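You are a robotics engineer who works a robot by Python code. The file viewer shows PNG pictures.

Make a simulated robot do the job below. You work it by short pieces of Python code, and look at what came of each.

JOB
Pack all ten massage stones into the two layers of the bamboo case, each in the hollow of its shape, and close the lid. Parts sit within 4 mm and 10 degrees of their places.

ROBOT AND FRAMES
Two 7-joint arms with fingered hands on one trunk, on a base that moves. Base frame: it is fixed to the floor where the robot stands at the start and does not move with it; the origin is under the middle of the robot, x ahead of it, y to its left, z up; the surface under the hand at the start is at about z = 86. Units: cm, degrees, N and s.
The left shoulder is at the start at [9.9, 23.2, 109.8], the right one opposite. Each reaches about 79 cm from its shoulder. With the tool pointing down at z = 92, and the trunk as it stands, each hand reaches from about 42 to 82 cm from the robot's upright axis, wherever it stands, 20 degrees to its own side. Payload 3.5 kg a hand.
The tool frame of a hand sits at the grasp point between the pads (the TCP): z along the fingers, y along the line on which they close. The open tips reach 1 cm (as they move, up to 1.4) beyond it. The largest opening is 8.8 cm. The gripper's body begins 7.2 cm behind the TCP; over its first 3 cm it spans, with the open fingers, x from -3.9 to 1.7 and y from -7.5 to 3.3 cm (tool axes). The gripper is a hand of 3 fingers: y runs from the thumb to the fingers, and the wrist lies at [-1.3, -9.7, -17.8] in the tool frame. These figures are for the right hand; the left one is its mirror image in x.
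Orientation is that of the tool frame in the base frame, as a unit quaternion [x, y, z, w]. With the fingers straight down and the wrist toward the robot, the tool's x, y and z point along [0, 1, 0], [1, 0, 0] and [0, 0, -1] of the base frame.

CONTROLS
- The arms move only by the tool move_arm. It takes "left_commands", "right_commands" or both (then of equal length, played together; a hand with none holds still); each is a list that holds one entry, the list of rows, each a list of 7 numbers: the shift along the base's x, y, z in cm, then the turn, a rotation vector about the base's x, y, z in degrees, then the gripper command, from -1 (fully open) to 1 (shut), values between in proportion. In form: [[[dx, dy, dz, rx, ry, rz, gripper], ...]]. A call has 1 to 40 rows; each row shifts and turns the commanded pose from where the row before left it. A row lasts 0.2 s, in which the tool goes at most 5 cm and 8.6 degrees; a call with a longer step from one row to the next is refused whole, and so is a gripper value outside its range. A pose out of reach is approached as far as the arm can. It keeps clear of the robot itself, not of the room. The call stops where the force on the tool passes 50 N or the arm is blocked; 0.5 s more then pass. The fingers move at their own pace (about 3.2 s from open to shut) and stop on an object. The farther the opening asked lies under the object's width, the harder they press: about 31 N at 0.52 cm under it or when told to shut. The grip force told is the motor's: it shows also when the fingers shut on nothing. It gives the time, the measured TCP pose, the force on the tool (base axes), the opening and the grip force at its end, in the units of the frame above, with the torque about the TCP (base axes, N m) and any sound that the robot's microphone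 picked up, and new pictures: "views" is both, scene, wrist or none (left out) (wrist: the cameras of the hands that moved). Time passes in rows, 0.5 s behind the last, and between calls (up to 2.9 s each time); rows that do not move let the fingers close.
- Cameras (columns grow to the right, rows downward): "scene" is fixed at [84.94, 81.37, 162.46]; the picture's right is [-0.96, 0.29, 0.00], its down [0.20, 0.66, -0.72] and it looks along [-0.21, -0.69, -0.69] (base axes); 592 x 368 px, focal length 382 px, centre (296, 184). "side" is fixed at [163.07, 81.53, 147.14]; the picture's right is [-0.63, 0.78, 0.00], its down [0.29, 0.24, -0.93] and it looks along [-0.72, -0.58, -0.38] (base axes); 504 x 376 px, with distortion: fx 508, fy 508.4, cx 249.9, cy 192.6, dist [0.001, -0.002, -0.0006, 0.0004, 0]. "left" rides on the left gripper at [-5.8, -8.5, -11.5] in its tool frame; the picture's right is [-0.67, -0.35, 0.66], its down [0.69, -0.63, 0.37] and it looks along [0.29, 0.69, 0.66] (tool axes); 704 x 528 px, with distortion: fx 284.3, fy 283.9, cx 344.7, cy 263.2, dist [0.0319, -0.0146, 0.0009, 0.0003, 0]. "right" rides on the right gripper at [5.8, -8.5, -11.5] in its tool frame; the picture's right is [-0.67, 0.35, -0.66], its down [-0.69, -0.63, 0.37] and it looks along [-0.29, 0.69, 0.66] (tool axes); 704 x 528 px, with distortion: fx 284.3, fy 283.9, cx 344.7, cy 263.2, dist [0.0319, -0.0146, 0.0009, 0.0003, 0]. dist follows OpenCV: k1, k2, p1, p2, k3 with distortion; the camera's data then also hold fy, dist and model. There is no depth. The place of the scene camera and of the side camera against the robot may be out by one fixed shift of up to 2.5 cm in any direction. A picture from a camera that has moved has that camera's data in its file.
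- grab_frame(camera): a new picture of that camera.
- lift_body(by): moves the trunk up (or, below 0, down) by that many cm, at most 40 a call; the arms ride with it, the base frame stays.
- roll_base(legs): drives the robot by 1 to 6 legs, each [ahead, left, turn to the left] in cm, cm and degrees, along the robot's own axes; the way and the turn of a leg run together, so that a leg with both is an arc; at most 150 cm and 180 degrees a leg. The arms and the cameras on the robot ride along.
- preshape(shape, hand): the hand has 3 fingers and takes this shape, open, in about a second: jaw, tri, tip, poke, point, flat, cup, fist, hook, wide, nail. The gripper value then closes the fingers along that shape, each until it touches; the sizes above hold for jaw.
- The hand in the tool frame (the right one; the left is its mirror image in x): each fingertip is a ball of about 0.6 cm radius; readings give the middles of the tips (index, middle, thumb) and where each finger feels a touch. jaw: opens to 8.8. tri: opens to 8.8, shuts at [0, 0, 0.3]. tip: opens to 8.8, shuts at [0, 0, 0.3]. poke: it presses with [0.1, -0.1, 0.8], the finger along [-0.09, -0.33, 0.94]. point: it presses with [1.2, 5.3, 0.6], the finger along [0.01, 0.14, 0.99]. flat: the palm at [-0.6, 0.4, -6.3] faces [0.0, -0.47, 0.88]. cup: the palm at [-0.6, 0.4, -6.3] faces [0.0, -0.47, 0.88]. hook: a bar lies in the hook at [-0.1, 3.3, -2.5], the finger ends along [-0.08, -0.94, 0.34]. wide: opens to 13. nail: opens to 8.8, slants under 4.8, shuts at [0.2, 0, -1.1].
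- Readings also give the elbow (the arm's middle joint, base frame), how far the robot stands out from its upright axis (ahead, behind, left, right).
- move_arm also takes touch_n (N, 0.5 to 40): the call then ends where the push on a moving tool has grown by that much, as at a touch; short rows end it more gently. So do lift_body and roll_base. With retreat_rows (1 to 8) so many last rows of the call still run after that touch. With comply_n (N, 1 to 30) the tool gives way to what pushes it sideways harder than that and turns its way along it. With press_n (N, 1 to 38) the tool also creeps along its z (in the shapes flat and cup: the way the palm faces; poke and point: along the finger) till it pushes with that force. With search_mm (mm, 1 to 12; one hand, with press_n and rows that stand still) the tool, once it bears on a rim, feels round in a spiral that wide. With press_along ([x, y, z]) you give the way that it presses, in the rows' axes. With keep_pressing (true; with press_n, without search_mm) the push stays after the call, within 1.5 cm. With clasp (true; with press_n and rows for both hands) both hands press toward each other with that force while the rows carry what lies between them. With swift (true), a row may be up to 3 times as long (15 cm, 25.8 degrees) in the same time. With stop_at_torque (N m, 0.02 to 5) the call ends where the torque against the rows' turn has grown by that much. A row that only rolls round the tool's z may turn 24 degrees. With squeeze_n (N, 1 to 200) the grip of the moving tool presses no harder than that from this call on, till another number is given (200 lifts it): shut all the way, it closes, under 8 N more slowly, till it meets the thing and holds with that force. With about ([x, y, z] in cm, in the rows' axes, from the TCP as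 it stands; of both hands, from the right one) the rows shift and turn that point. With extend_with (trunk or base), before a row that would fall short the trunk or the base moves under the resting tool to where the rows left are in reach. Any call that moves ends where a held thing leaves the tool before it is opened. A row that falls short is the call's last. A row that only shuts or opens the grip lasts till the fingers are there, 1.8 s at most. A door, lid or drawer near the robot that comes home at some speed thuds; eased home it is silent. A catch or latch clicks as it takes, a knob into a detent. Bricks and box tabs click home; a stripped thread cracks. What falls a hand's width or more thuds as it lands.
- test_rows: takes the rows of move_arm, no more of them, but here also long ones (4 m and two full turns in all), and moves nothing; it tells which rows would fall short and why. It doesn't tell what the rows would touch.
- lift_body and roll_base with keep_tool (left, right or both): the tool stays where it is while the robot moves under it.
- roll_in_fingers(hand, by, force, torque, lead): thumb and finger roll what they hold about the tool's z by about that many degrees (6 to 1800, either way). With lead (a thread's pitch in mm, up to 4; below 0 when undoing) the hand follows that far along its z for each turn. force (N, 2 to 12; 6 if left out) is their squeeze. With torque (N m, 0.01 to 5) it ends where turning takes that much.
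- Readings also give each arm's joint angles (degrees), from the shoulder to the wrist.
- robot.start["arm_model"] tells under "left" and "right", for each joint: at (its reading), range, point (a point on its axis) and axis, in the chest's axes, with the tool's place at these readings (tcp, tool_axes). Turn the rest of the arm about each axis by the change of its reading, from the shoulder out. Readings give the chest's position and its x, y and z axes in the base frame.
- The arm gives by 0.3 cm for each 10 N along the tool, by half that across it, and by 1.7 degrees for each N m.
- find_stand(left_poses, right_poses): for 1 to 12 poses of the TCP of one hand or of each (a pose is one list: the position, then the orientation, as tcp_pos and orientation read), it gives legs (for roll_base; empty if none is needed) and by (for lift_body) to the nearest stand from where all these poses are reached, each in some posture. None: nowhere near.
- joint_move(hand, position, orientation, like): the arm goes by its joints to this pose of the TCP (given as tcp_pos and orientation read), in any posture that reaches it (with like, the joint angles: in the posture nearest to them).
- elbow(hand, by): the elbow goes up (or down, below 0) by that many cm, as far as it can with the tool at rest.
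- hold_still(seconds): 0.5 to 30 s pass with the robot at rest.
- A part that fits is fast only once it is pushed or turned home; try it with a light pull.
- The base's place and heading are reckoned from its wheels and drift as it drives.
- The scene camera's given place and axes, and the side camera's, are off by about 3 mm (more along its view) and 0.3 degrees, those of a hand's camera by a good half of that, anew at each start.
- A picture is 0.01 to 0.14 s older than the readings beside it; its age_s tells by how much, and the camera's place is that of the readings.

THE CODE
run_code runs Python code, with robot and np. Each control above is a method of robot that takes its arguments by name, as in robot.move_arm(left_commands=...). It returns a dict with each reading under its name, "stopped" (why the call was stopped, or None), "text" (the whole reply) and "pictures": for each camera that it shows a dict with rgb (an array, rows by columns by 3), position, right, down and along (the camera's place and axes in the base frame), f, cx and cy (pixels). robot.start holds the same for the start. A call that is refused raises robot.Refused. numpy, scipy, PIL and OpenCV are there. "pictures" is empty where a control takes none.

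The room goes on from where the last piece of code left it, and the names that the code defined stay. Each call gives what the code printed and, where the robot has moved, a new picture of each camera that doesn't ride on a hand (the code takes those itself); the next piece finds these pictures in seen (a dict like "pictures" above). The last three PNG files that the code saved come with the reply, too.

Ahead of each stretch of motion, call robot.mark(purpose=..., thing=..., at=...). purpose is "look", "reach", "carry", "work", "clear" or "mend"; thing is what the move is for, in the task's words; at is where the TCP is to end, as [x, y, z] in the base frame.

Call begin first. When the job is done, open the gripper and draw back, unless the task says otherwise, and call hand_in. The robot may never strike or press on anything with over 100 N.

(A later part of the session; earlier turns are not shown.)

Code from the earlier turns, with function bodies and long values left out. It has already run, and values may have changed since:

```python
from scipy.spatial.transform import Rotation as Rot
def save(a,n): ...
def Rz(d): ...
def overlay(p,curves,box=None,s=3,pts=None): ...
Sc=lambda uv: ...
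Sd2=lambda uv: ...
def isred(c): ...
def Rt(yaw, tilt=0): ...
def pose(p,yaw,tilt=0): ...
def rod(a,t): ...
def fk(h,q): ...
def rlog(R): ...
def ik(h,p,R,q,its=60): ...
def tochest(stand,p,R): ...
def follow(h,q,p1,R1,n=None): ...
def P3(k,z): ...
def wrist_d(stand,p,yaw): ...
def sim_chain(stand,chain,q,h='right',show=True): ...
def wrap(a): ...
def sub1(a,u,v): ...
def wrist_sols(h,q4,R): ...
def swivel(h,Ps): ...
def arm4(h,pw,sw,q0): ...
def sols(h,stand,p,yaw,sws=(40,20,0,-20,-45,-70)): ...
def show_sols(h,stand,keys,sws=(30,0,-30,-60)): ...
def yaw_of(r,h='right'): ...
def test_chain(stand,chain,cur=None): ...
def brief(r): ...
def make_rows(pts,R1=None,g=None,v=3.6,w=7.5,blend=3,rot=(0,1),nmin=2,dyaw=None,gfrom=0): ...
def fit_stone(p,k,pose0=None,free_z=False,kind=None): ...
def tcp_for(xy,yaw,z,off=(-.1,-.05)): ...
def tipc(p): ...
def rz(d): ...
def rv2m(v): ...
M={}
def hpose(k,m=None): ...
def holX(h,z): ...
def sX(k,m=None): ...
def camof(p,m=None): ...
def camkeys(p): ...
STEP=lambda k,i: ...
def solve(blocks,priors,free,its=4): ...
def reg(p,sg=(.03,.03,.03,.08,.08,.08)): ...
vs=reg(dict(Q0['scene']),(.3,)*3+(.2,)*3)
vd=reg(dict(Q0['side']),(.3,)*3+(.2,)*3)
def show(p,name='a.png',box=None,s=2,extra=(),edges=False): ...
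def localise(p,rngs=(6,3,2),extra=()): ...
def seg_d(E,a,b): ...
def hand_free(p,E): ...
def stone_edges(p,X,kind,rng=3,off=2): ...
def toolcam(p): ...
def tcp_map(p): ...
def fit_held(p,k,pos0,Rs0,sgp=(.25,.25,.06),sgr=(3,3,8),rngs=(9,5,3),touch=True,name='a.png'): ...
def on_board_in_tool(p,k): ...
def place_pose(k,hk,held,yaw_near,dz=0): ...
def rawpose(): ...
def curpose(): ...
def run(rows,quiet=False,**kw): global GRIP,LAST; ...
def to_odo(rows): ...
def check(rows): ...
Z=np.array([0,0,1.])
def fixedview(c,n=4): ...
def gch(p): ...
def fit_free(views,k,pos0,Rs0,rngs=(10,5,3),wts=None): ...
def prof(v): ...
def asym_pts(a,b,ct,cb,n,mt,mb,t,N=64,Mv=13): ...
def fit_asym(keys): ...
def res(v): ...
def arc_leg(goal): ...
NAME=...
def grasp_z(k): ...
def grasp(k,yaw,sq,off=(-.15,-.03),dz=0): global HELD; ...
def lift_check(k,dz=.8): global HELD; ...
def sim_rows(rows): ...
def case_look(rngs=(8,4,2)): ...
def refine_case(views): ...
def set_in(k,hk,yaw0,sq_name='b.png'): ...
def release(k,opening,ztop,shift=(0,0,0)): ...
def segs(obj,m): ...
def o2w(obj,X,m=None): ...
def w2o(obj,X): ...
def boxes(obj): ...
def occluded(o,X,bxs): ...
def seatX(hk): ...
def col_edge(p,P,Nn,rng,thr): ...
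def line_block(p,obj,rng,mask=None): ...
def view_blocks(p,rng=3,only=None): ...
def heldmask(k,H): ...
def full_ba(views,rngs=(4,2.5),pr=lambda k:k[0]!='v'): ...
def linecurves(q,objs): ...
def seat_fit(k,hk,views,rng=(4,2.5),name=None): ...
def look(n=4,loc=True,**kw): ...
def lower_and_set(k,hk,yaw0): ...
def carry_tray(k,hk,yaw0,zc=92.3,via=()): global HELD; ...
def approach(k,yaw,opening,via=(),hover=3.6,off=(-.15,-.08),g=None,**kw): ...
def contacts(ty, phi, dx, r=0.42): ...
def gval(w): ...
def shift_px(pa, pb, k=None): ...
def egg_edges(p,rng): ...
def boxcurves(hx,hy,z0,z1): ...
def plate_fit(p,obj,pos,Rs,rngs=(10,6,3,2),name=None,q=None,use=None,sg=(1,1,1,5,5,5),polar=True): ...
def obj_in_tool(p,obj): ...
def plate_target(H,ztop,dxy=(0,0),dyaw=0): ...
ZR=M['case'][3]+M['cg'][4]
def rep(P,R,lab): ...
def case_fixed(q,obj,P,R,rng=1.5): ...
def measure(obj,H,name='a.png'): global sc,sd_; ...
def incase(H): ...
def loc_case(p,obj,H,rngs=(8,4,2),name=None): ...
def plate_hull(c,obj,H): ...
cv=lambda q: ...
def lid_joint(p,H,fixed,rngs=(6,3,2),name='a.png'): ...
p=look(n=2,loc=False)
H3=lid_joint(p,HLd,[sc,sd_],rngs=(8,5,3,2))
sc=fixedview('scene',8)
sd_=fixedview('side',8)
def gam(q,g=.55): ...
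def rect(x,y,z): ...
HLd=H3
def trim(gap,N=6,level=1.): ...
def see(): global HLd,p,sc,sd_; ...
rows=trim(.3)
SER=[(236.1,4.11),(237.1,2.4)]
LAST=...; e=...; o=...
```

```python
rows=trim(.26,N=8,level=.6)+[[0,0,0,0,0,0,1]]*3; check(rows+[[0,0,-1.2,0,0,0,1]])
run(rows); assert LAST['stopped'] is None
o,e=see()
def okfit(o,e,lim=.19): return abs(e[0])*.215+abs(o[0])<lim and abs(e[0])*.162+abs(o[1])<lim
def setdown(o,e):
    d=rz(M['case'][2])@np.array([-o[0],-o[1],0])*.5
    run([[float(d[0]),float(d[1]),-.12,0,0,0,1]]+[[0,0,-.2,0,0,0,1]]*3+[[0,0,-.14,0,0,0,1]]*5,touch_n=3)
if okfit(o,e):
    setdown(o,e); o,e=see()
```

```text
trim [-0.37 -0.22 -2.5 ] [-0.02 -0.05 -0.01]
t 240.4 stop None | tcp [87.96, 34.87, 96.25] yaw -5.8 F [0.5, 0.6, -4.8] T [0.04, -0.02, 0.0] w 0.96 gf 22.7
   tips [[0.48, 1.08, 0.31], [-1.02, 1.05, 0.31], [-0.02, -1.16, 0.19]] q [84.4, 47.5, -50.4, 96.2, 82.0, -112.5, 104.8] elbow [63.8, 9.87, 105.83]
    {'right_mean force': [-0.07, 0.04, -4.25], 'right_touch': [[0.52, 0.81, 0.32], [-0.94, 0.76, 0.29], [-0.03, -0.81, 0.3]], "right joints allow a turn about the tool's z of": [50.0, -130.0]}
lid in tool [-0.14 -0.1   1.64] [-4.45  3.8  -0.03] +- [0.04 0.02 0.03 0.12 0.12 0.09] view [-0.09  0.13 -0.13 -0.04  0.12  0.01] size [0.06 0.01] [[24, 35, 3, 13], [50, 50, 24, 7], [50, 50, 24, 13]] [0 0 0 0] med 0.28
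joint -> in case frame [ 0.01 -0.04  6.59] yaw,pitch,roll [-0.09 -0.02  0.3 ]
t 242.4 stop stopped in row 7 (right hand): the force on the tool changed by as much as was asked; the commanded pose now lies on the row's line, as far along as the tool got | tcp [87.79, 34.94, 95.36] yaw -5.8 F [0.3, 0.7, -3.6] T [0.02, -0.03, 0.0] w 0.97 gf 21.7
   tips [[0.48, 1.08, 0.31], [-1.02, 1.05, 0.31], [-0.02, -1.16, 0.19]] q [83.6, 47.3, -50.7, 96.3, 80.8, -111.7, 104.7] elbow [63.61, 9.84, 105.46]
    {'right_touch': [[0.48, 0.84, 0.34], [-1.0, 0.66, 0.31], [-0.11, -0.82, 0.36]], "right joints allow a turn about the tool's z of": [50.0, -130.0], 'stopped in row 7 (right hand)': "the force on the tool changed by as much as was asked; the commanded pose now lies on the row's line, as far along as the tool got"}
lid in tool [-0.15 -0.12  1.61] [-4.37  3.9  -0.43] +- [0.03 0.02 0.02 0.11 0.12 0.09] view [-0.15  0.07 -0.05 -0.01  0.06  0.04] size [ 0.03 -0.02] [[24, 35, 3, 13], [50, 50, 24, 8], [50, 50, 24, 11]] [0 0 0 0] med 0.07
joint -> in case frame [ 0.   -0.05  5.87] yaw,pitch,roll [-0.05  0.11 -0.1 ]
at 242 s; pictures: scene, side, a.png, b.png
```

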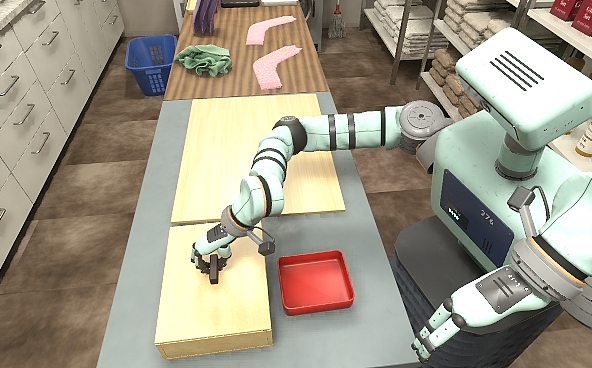

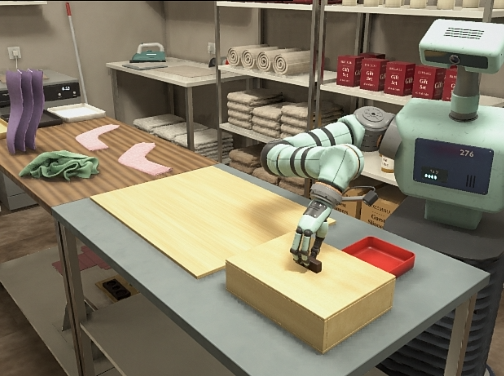

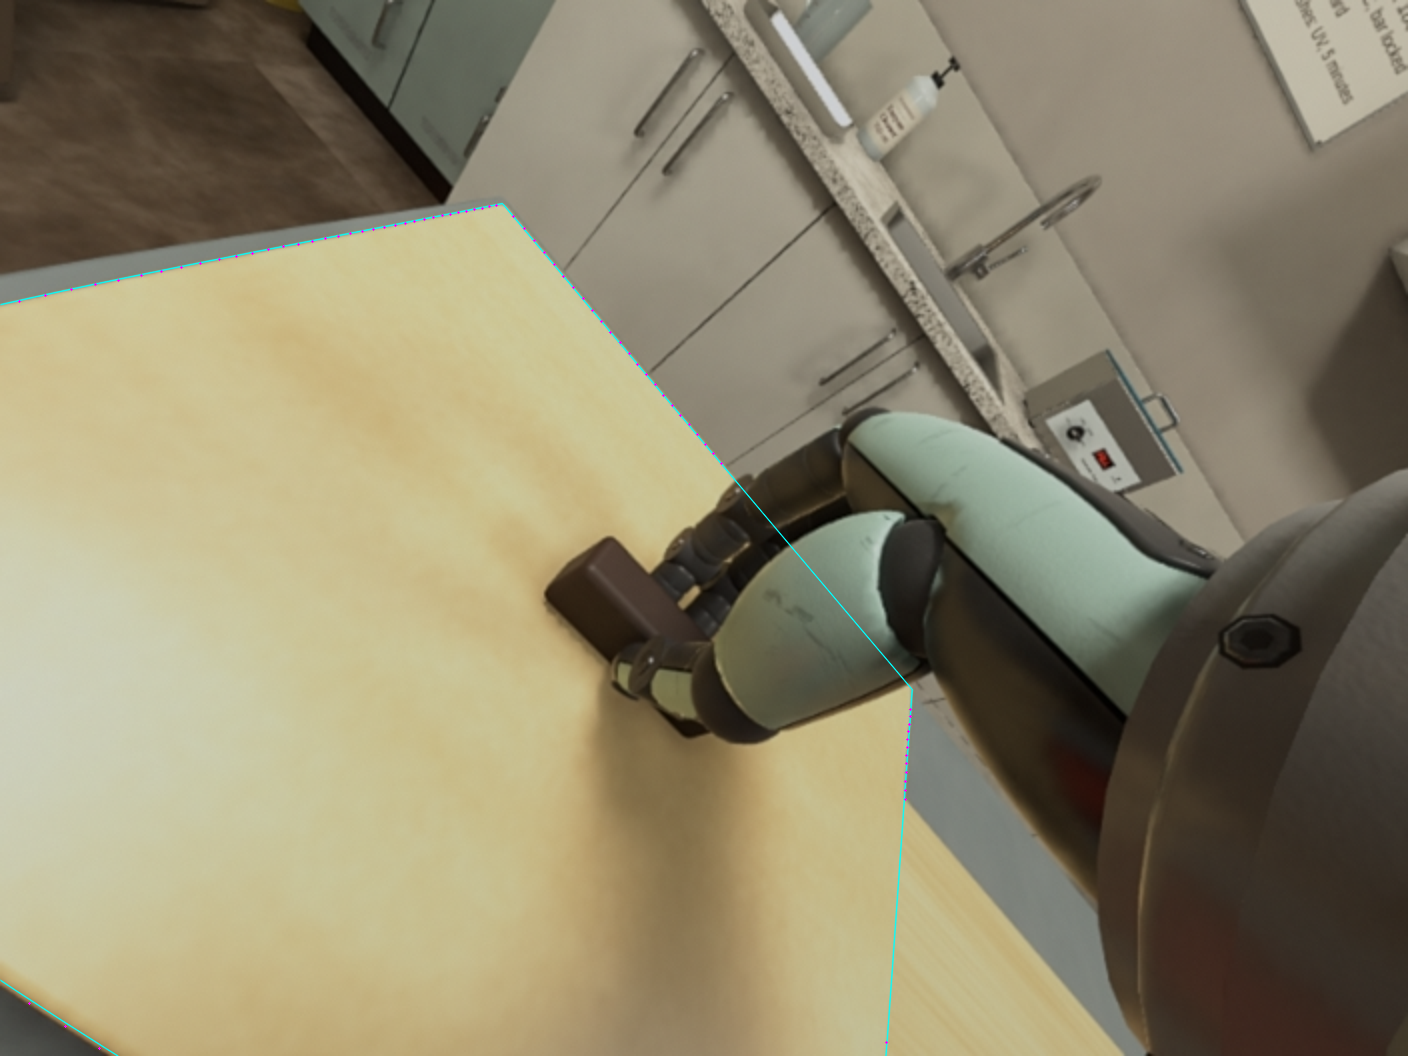

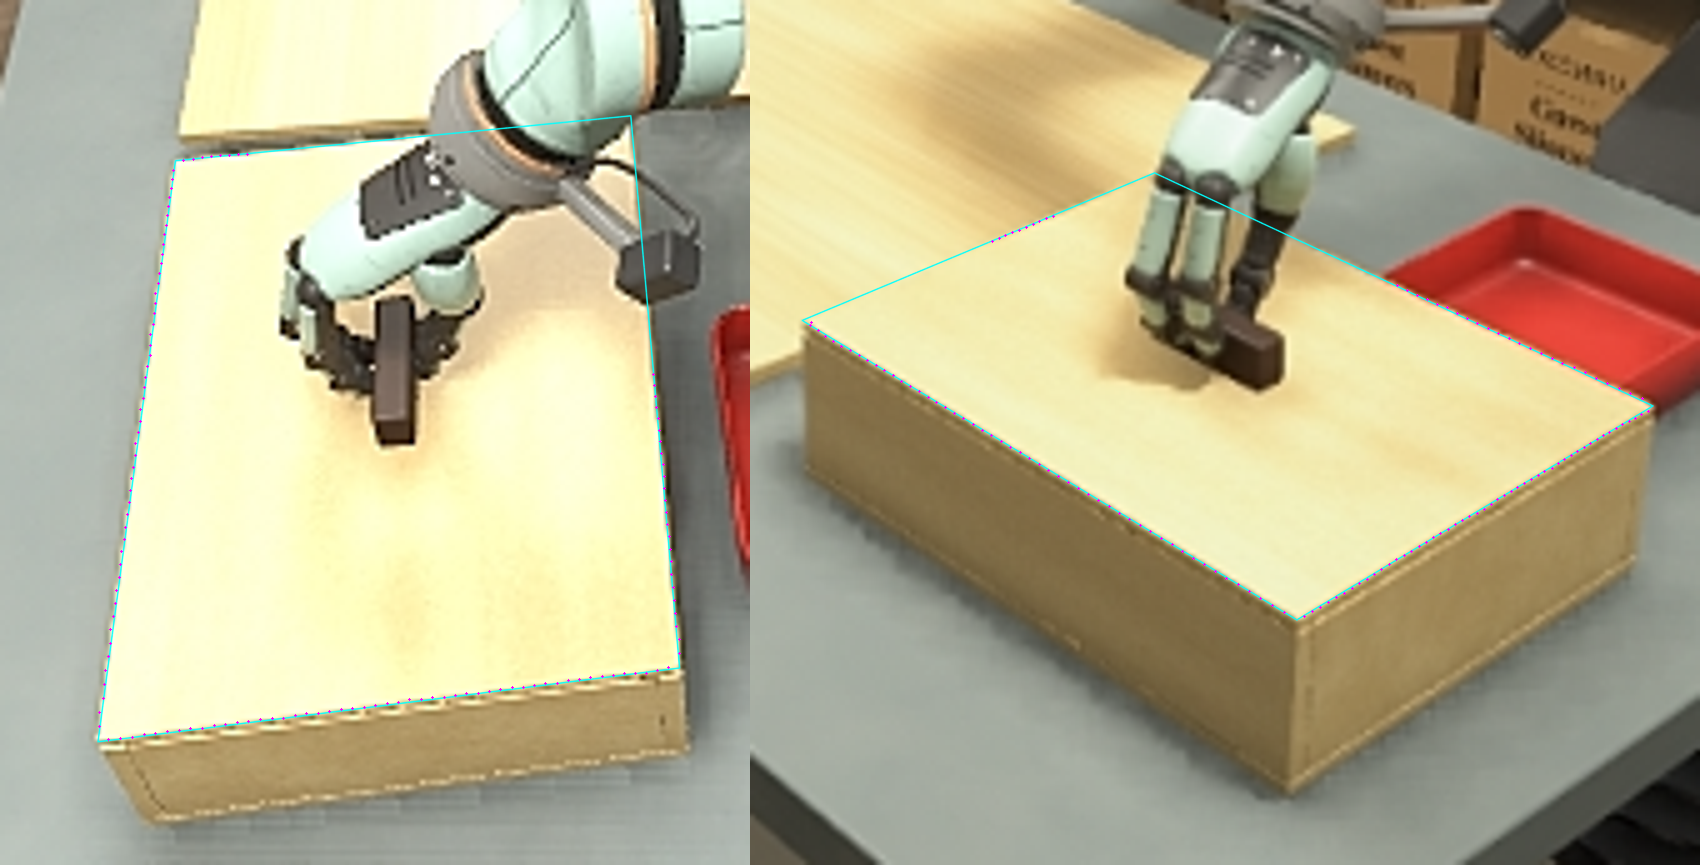

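```python
c,_=curpose()
robot.mark(purpose="work",thing=NAME['lid'],at=list(map(float,c-Z*.1)))
run([[0,0,-.15,0,0,0,1]]*5+[[0,0,0,0,0,0,1]]*2,touch_n=18); print(LAST['text'][:700])
o,e=see()
```

```text
t 243.9 stop None | tcp [87.84, 34.9, 95.34] yaw -5.8 F [1.7, -0.4, 11.0] T [0.02, 0.0, 0.01] w 1.04 gf 22.0
   tips [[0.48, 1.08, 0.31], [-1.02, 1.05, 0.31], [0.0, -1.12, 0.26]] q [83.2, 47.2, -50.7, 96.1, 80.0, -111.1, 104.4] elbow [63.64, 9.7, 105.14]
    {'right_mean force': [1.58, -0.35, 10.66], 'right_touch': [[0.5, 0.91, 0.28], [-1.02, 0.72, 0.24], [-0.13, -0.78, 0.12]], "right joints allow a turn about the tool's z of": [50.0, -130.0]}
time_s: 243.9
left_tcp_pos: [61.38, 67.89, 117.72]
left_orientation: [0.676, 0.737, -0.001, 0.0]
left_force: [0.1, -0.2, -0.4]
left_mean force: [-0.01, -0.25, -0.37]
left_torque: [-0.04, 0.02, -0.01]
left_gripper_width: 8.79
left_finger_force: 0.1
left_shape: jaw
left_fingertips: [[-0.5, 4.9, 0.25], [0.84, 5.05, 0.26], [-0.07, -5.04, 0.16]]
left_joint angles: [117.7, 87.6, -48.5, 124.5, 146.5, -126.7, 112.3]
left_elbow: [42.4, 92.07, 122.64]
right_tcp_pos: [87.84, 34.9, 95.34]
right_orientation: [0.741, 0.67, 0.027, 0.026]
right_force: [1.7, -0.4, 11.0]
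right_mean force: [1.58, -0.35, 10.66]
right_torque: [0.02, 0.0, 0.01]
right_gripper_width: 1.04
right_finger_force: 22.0
right_shape: wide

lid in tool [-0.14 -0.1   1.49] [-4.38  4.16 -0.61] +- [0.03 0.02 0.02 0.11 0.12 0.09] view [-0.05  0.06 -0.05 -0.03  0.07  0.04] size [ 0.04 -0.01] [[24, 35, 2, 14], [50, 50, 24, 8], [50, 50, 24, 10]] [0 0 0 0] med 0.07
joint -> in case frame [-0.   -0.05  5.86] yaw,pitch,roll [-0.06  0.06 -0.06]
at 244 s; pictures: scene, side, a.png, b.png
```

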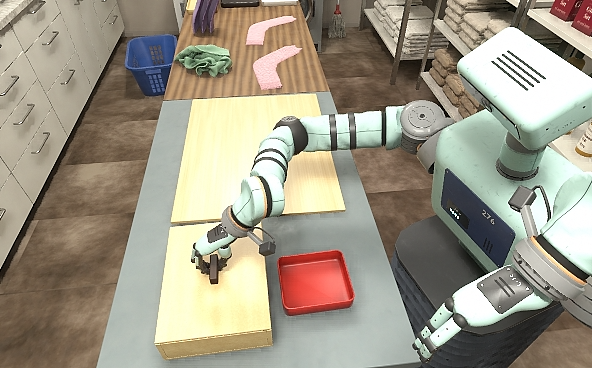

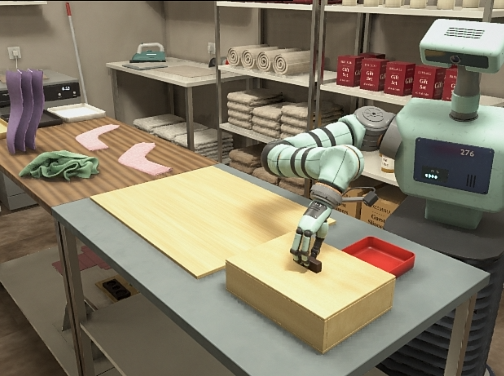

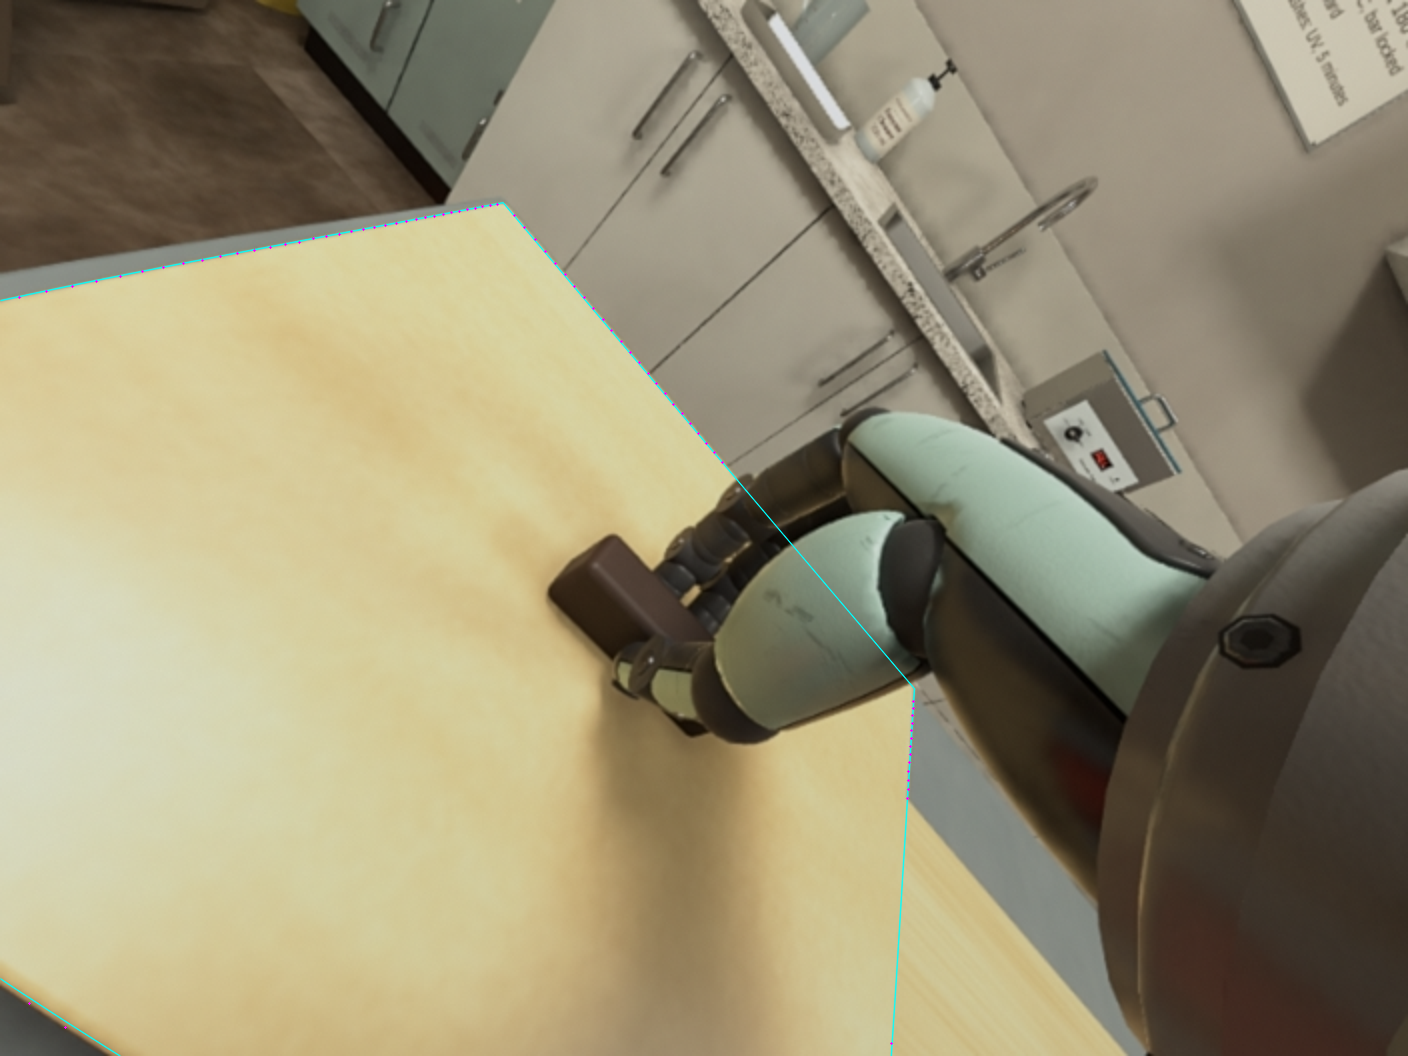

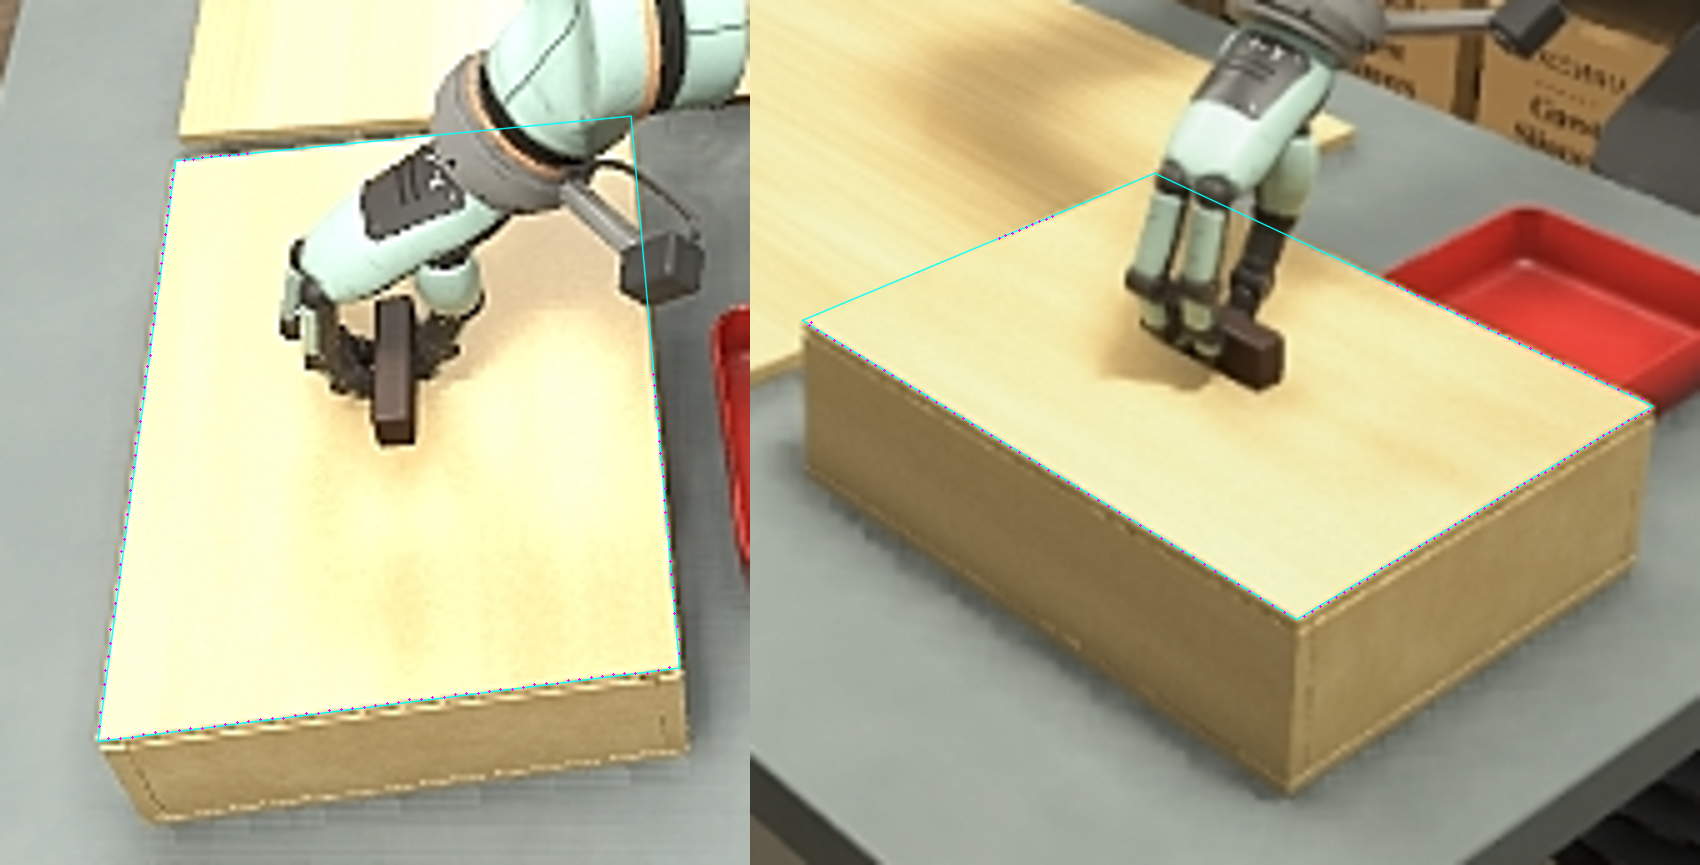

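```python
c,_=curpose(); g=gval(8.8); end=c+np.array([-10,-8,16])
robot.mark(purpose="clear",thing=NAME['lid'],at=list(map(float,end)))
rows=[[0,0,.25,0,0,0,1],[0,0,.17,0,0,0,1],[0,0,.02,0,0,0,g],[0,0,.02,0,0,0,g],[0,0,.05,0,0,0,g]]+make_rows([c+Z*7,end],None,g,blend=4); check(rows)
run(rows); assert LAST['stopped'] is None
sc=fixedview('scene',8); sd_=fixedview('side',8)
P0=np.array([M['case'][0],M['case'][1],ZR+.56])
for nm,q in(('scene',sc),('side',sd_)):
    P_,R_=plate_fit(q,'lid',P0,rz(M['case'][2]),rngs=(1.5,1.2),q=q,sg=(1,1,.01,.02,.02,5)); rep(P_,R_,nm)
save(np.hstack([overlay(sc,[],(145,195,285,368),6),overlay(sd_,[],(215,195,405,368),6)]),'b.png')
save(np.vstack([np.hstack([overlay(vs,[],None,1.5),overlay(sc,[],None,1.5)]),np.pad(np.hstack([overlay(vd,[],None,1.5),overlay(sd_,[],None,1.5)]),((0,0),(0,2*888-2*756),(0,0)))]),'c.png')
```

```text
t 248.6 stop None | tcp [77.86, 26.86, 111.28] yaw -5.8 F [-0.2, 0.0, 0.2] T [0.0, -0.04, 0.03] w 8.85 gf 0.0
   tips [[0.48, 4.9, 0.19], [-0.95, 4.99, 0.3], [0.06, -5.03, 0.06]] q [99.5, 71.7, -46.5, 114.2, 117.9, -127.3, 115.7] elbow [58.02, 1.55, 116.42]
    {"right joints allow a turn about the tool's z of": [80.0, -110.0]}
plate lid pos [87.43 34.97 93.8 ] euler [-9.76 -0.    0.  ] change [-0.01 -0.08  0.   -0.   -0.   -0.02] +- [0.03 0.04 0.02 0.03 0.03 0.2 ] n 120 [30 30 30 30] med 0.07
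scene -> in case frame [ 0.   -0.08  5.86] yaw,pitch,roll [-0.02 -0.    0.  ]
plate lid pos [87.44 35.04 93.8 ] euler [-9.75  0.01 -0.  ] change [ 0.01 -0.01  0.   -0.    0.01 -0.01] +- [0.06 0.04 0.02 0.03 0.04 0.29] n 118 [30 30 30 28] med 0.08
side -> in case frame [ 0.01 -0.01  5.86] yaw,pitch,roll [-0.01  0.01 -0.  ]
at 249 s; pictures: scene, side, b.png, c.png
```

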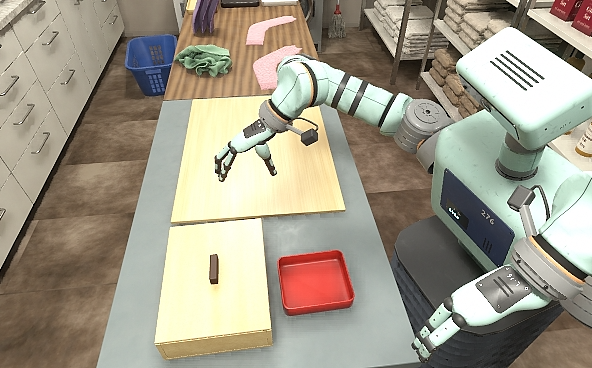

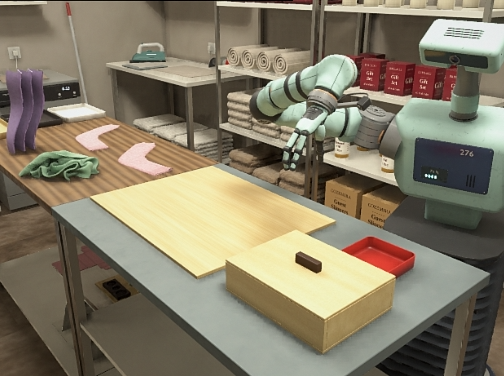

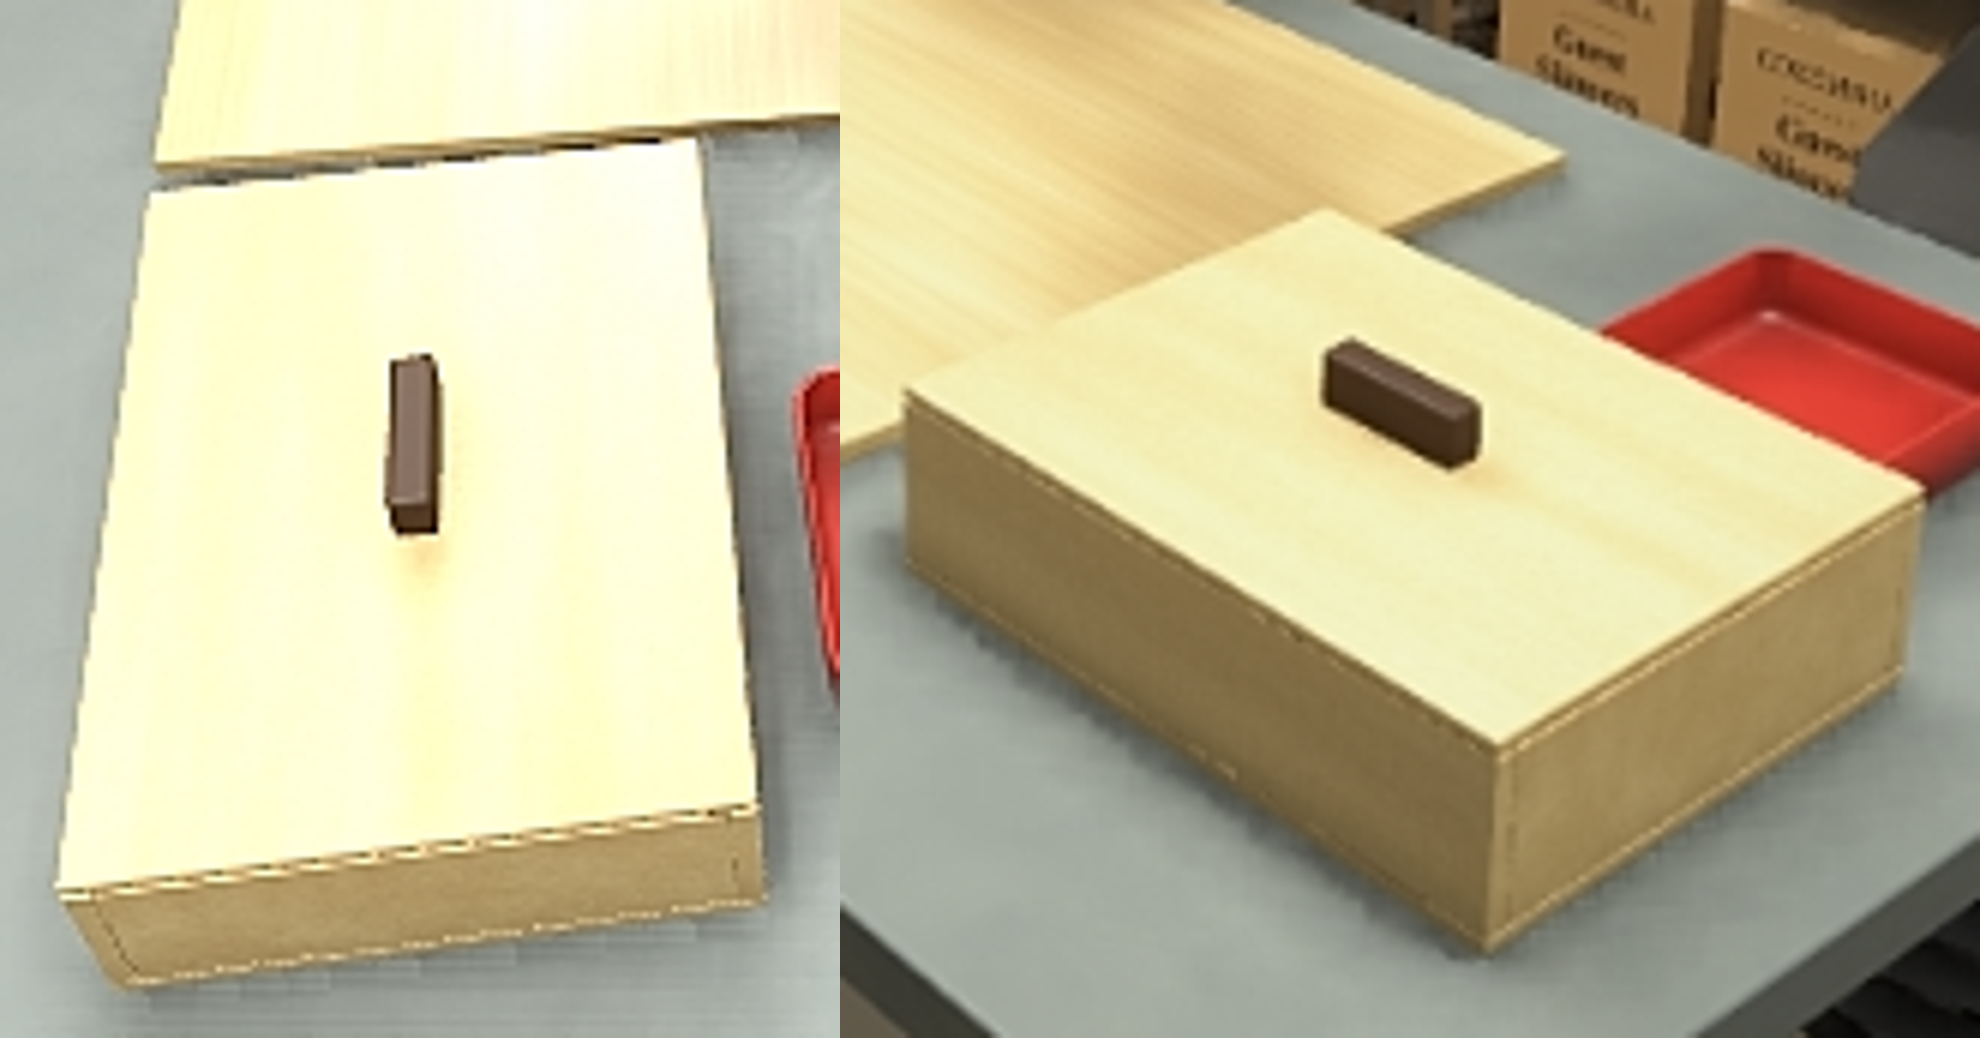

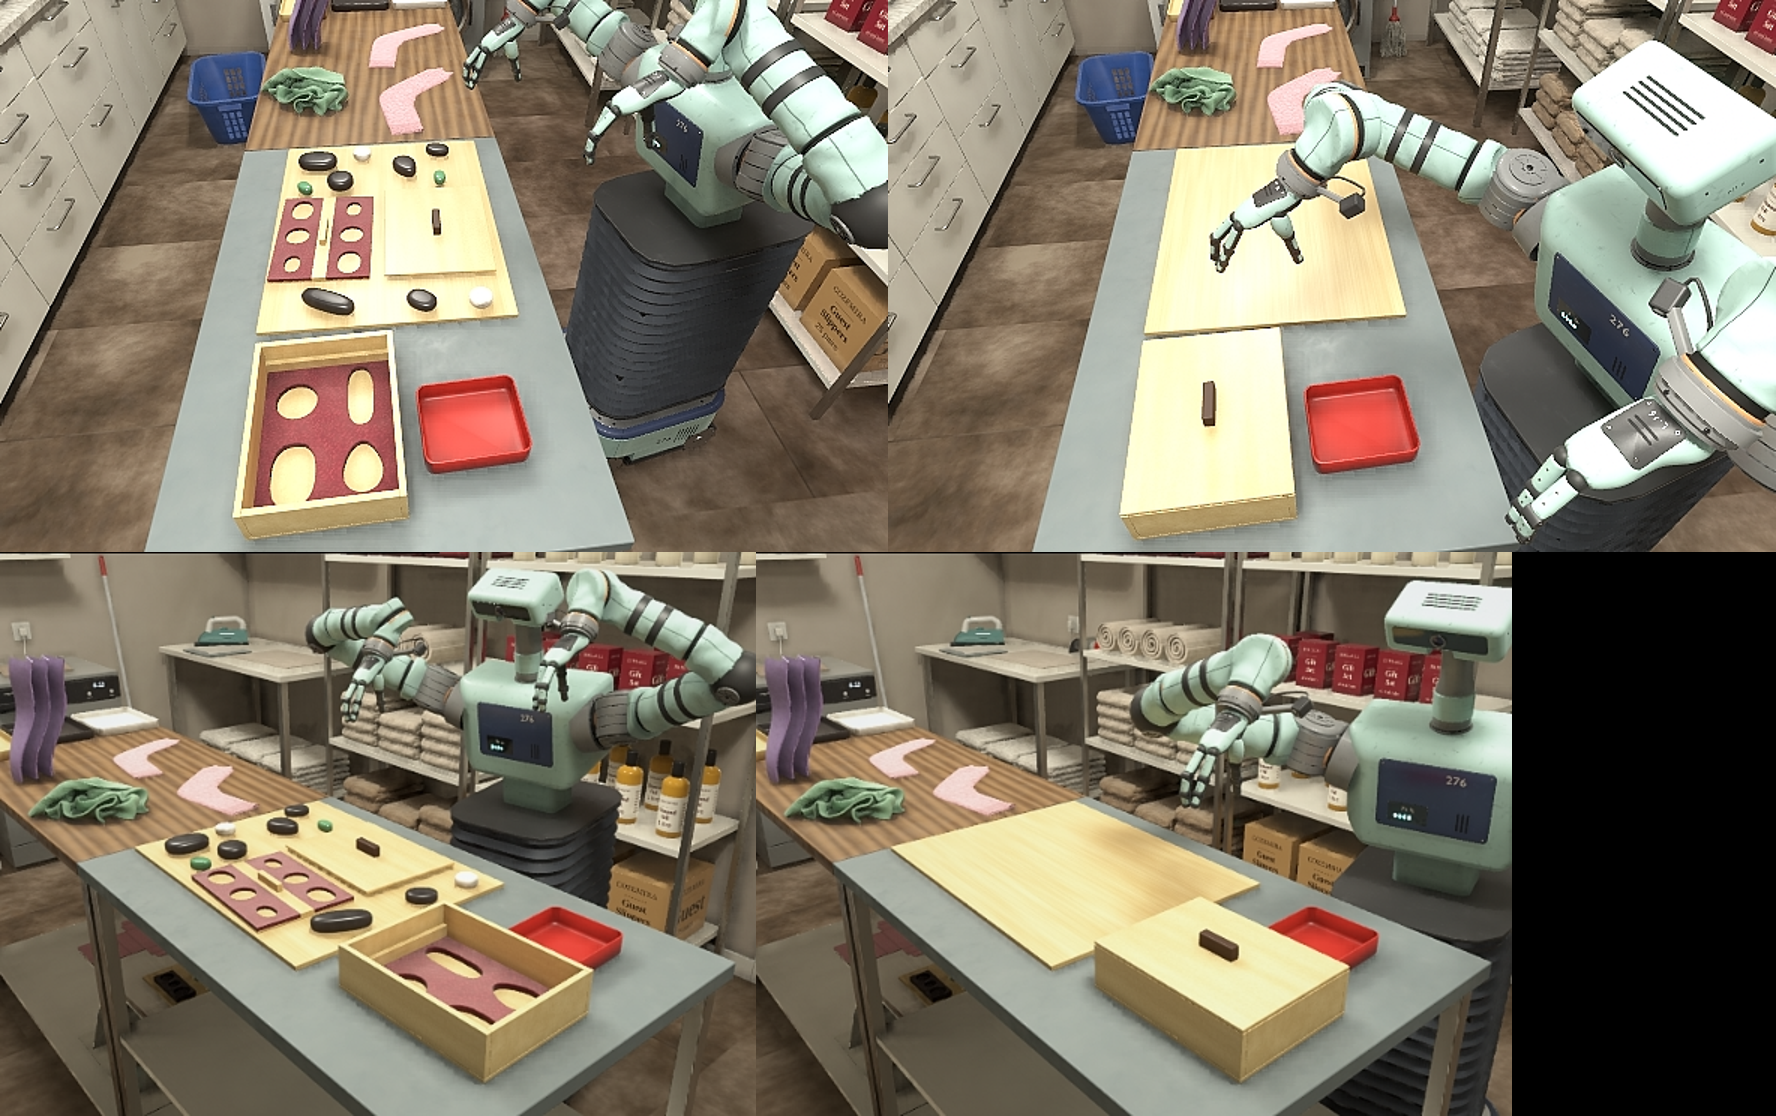

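Request:
hand_in()

```text
Handed in.
```

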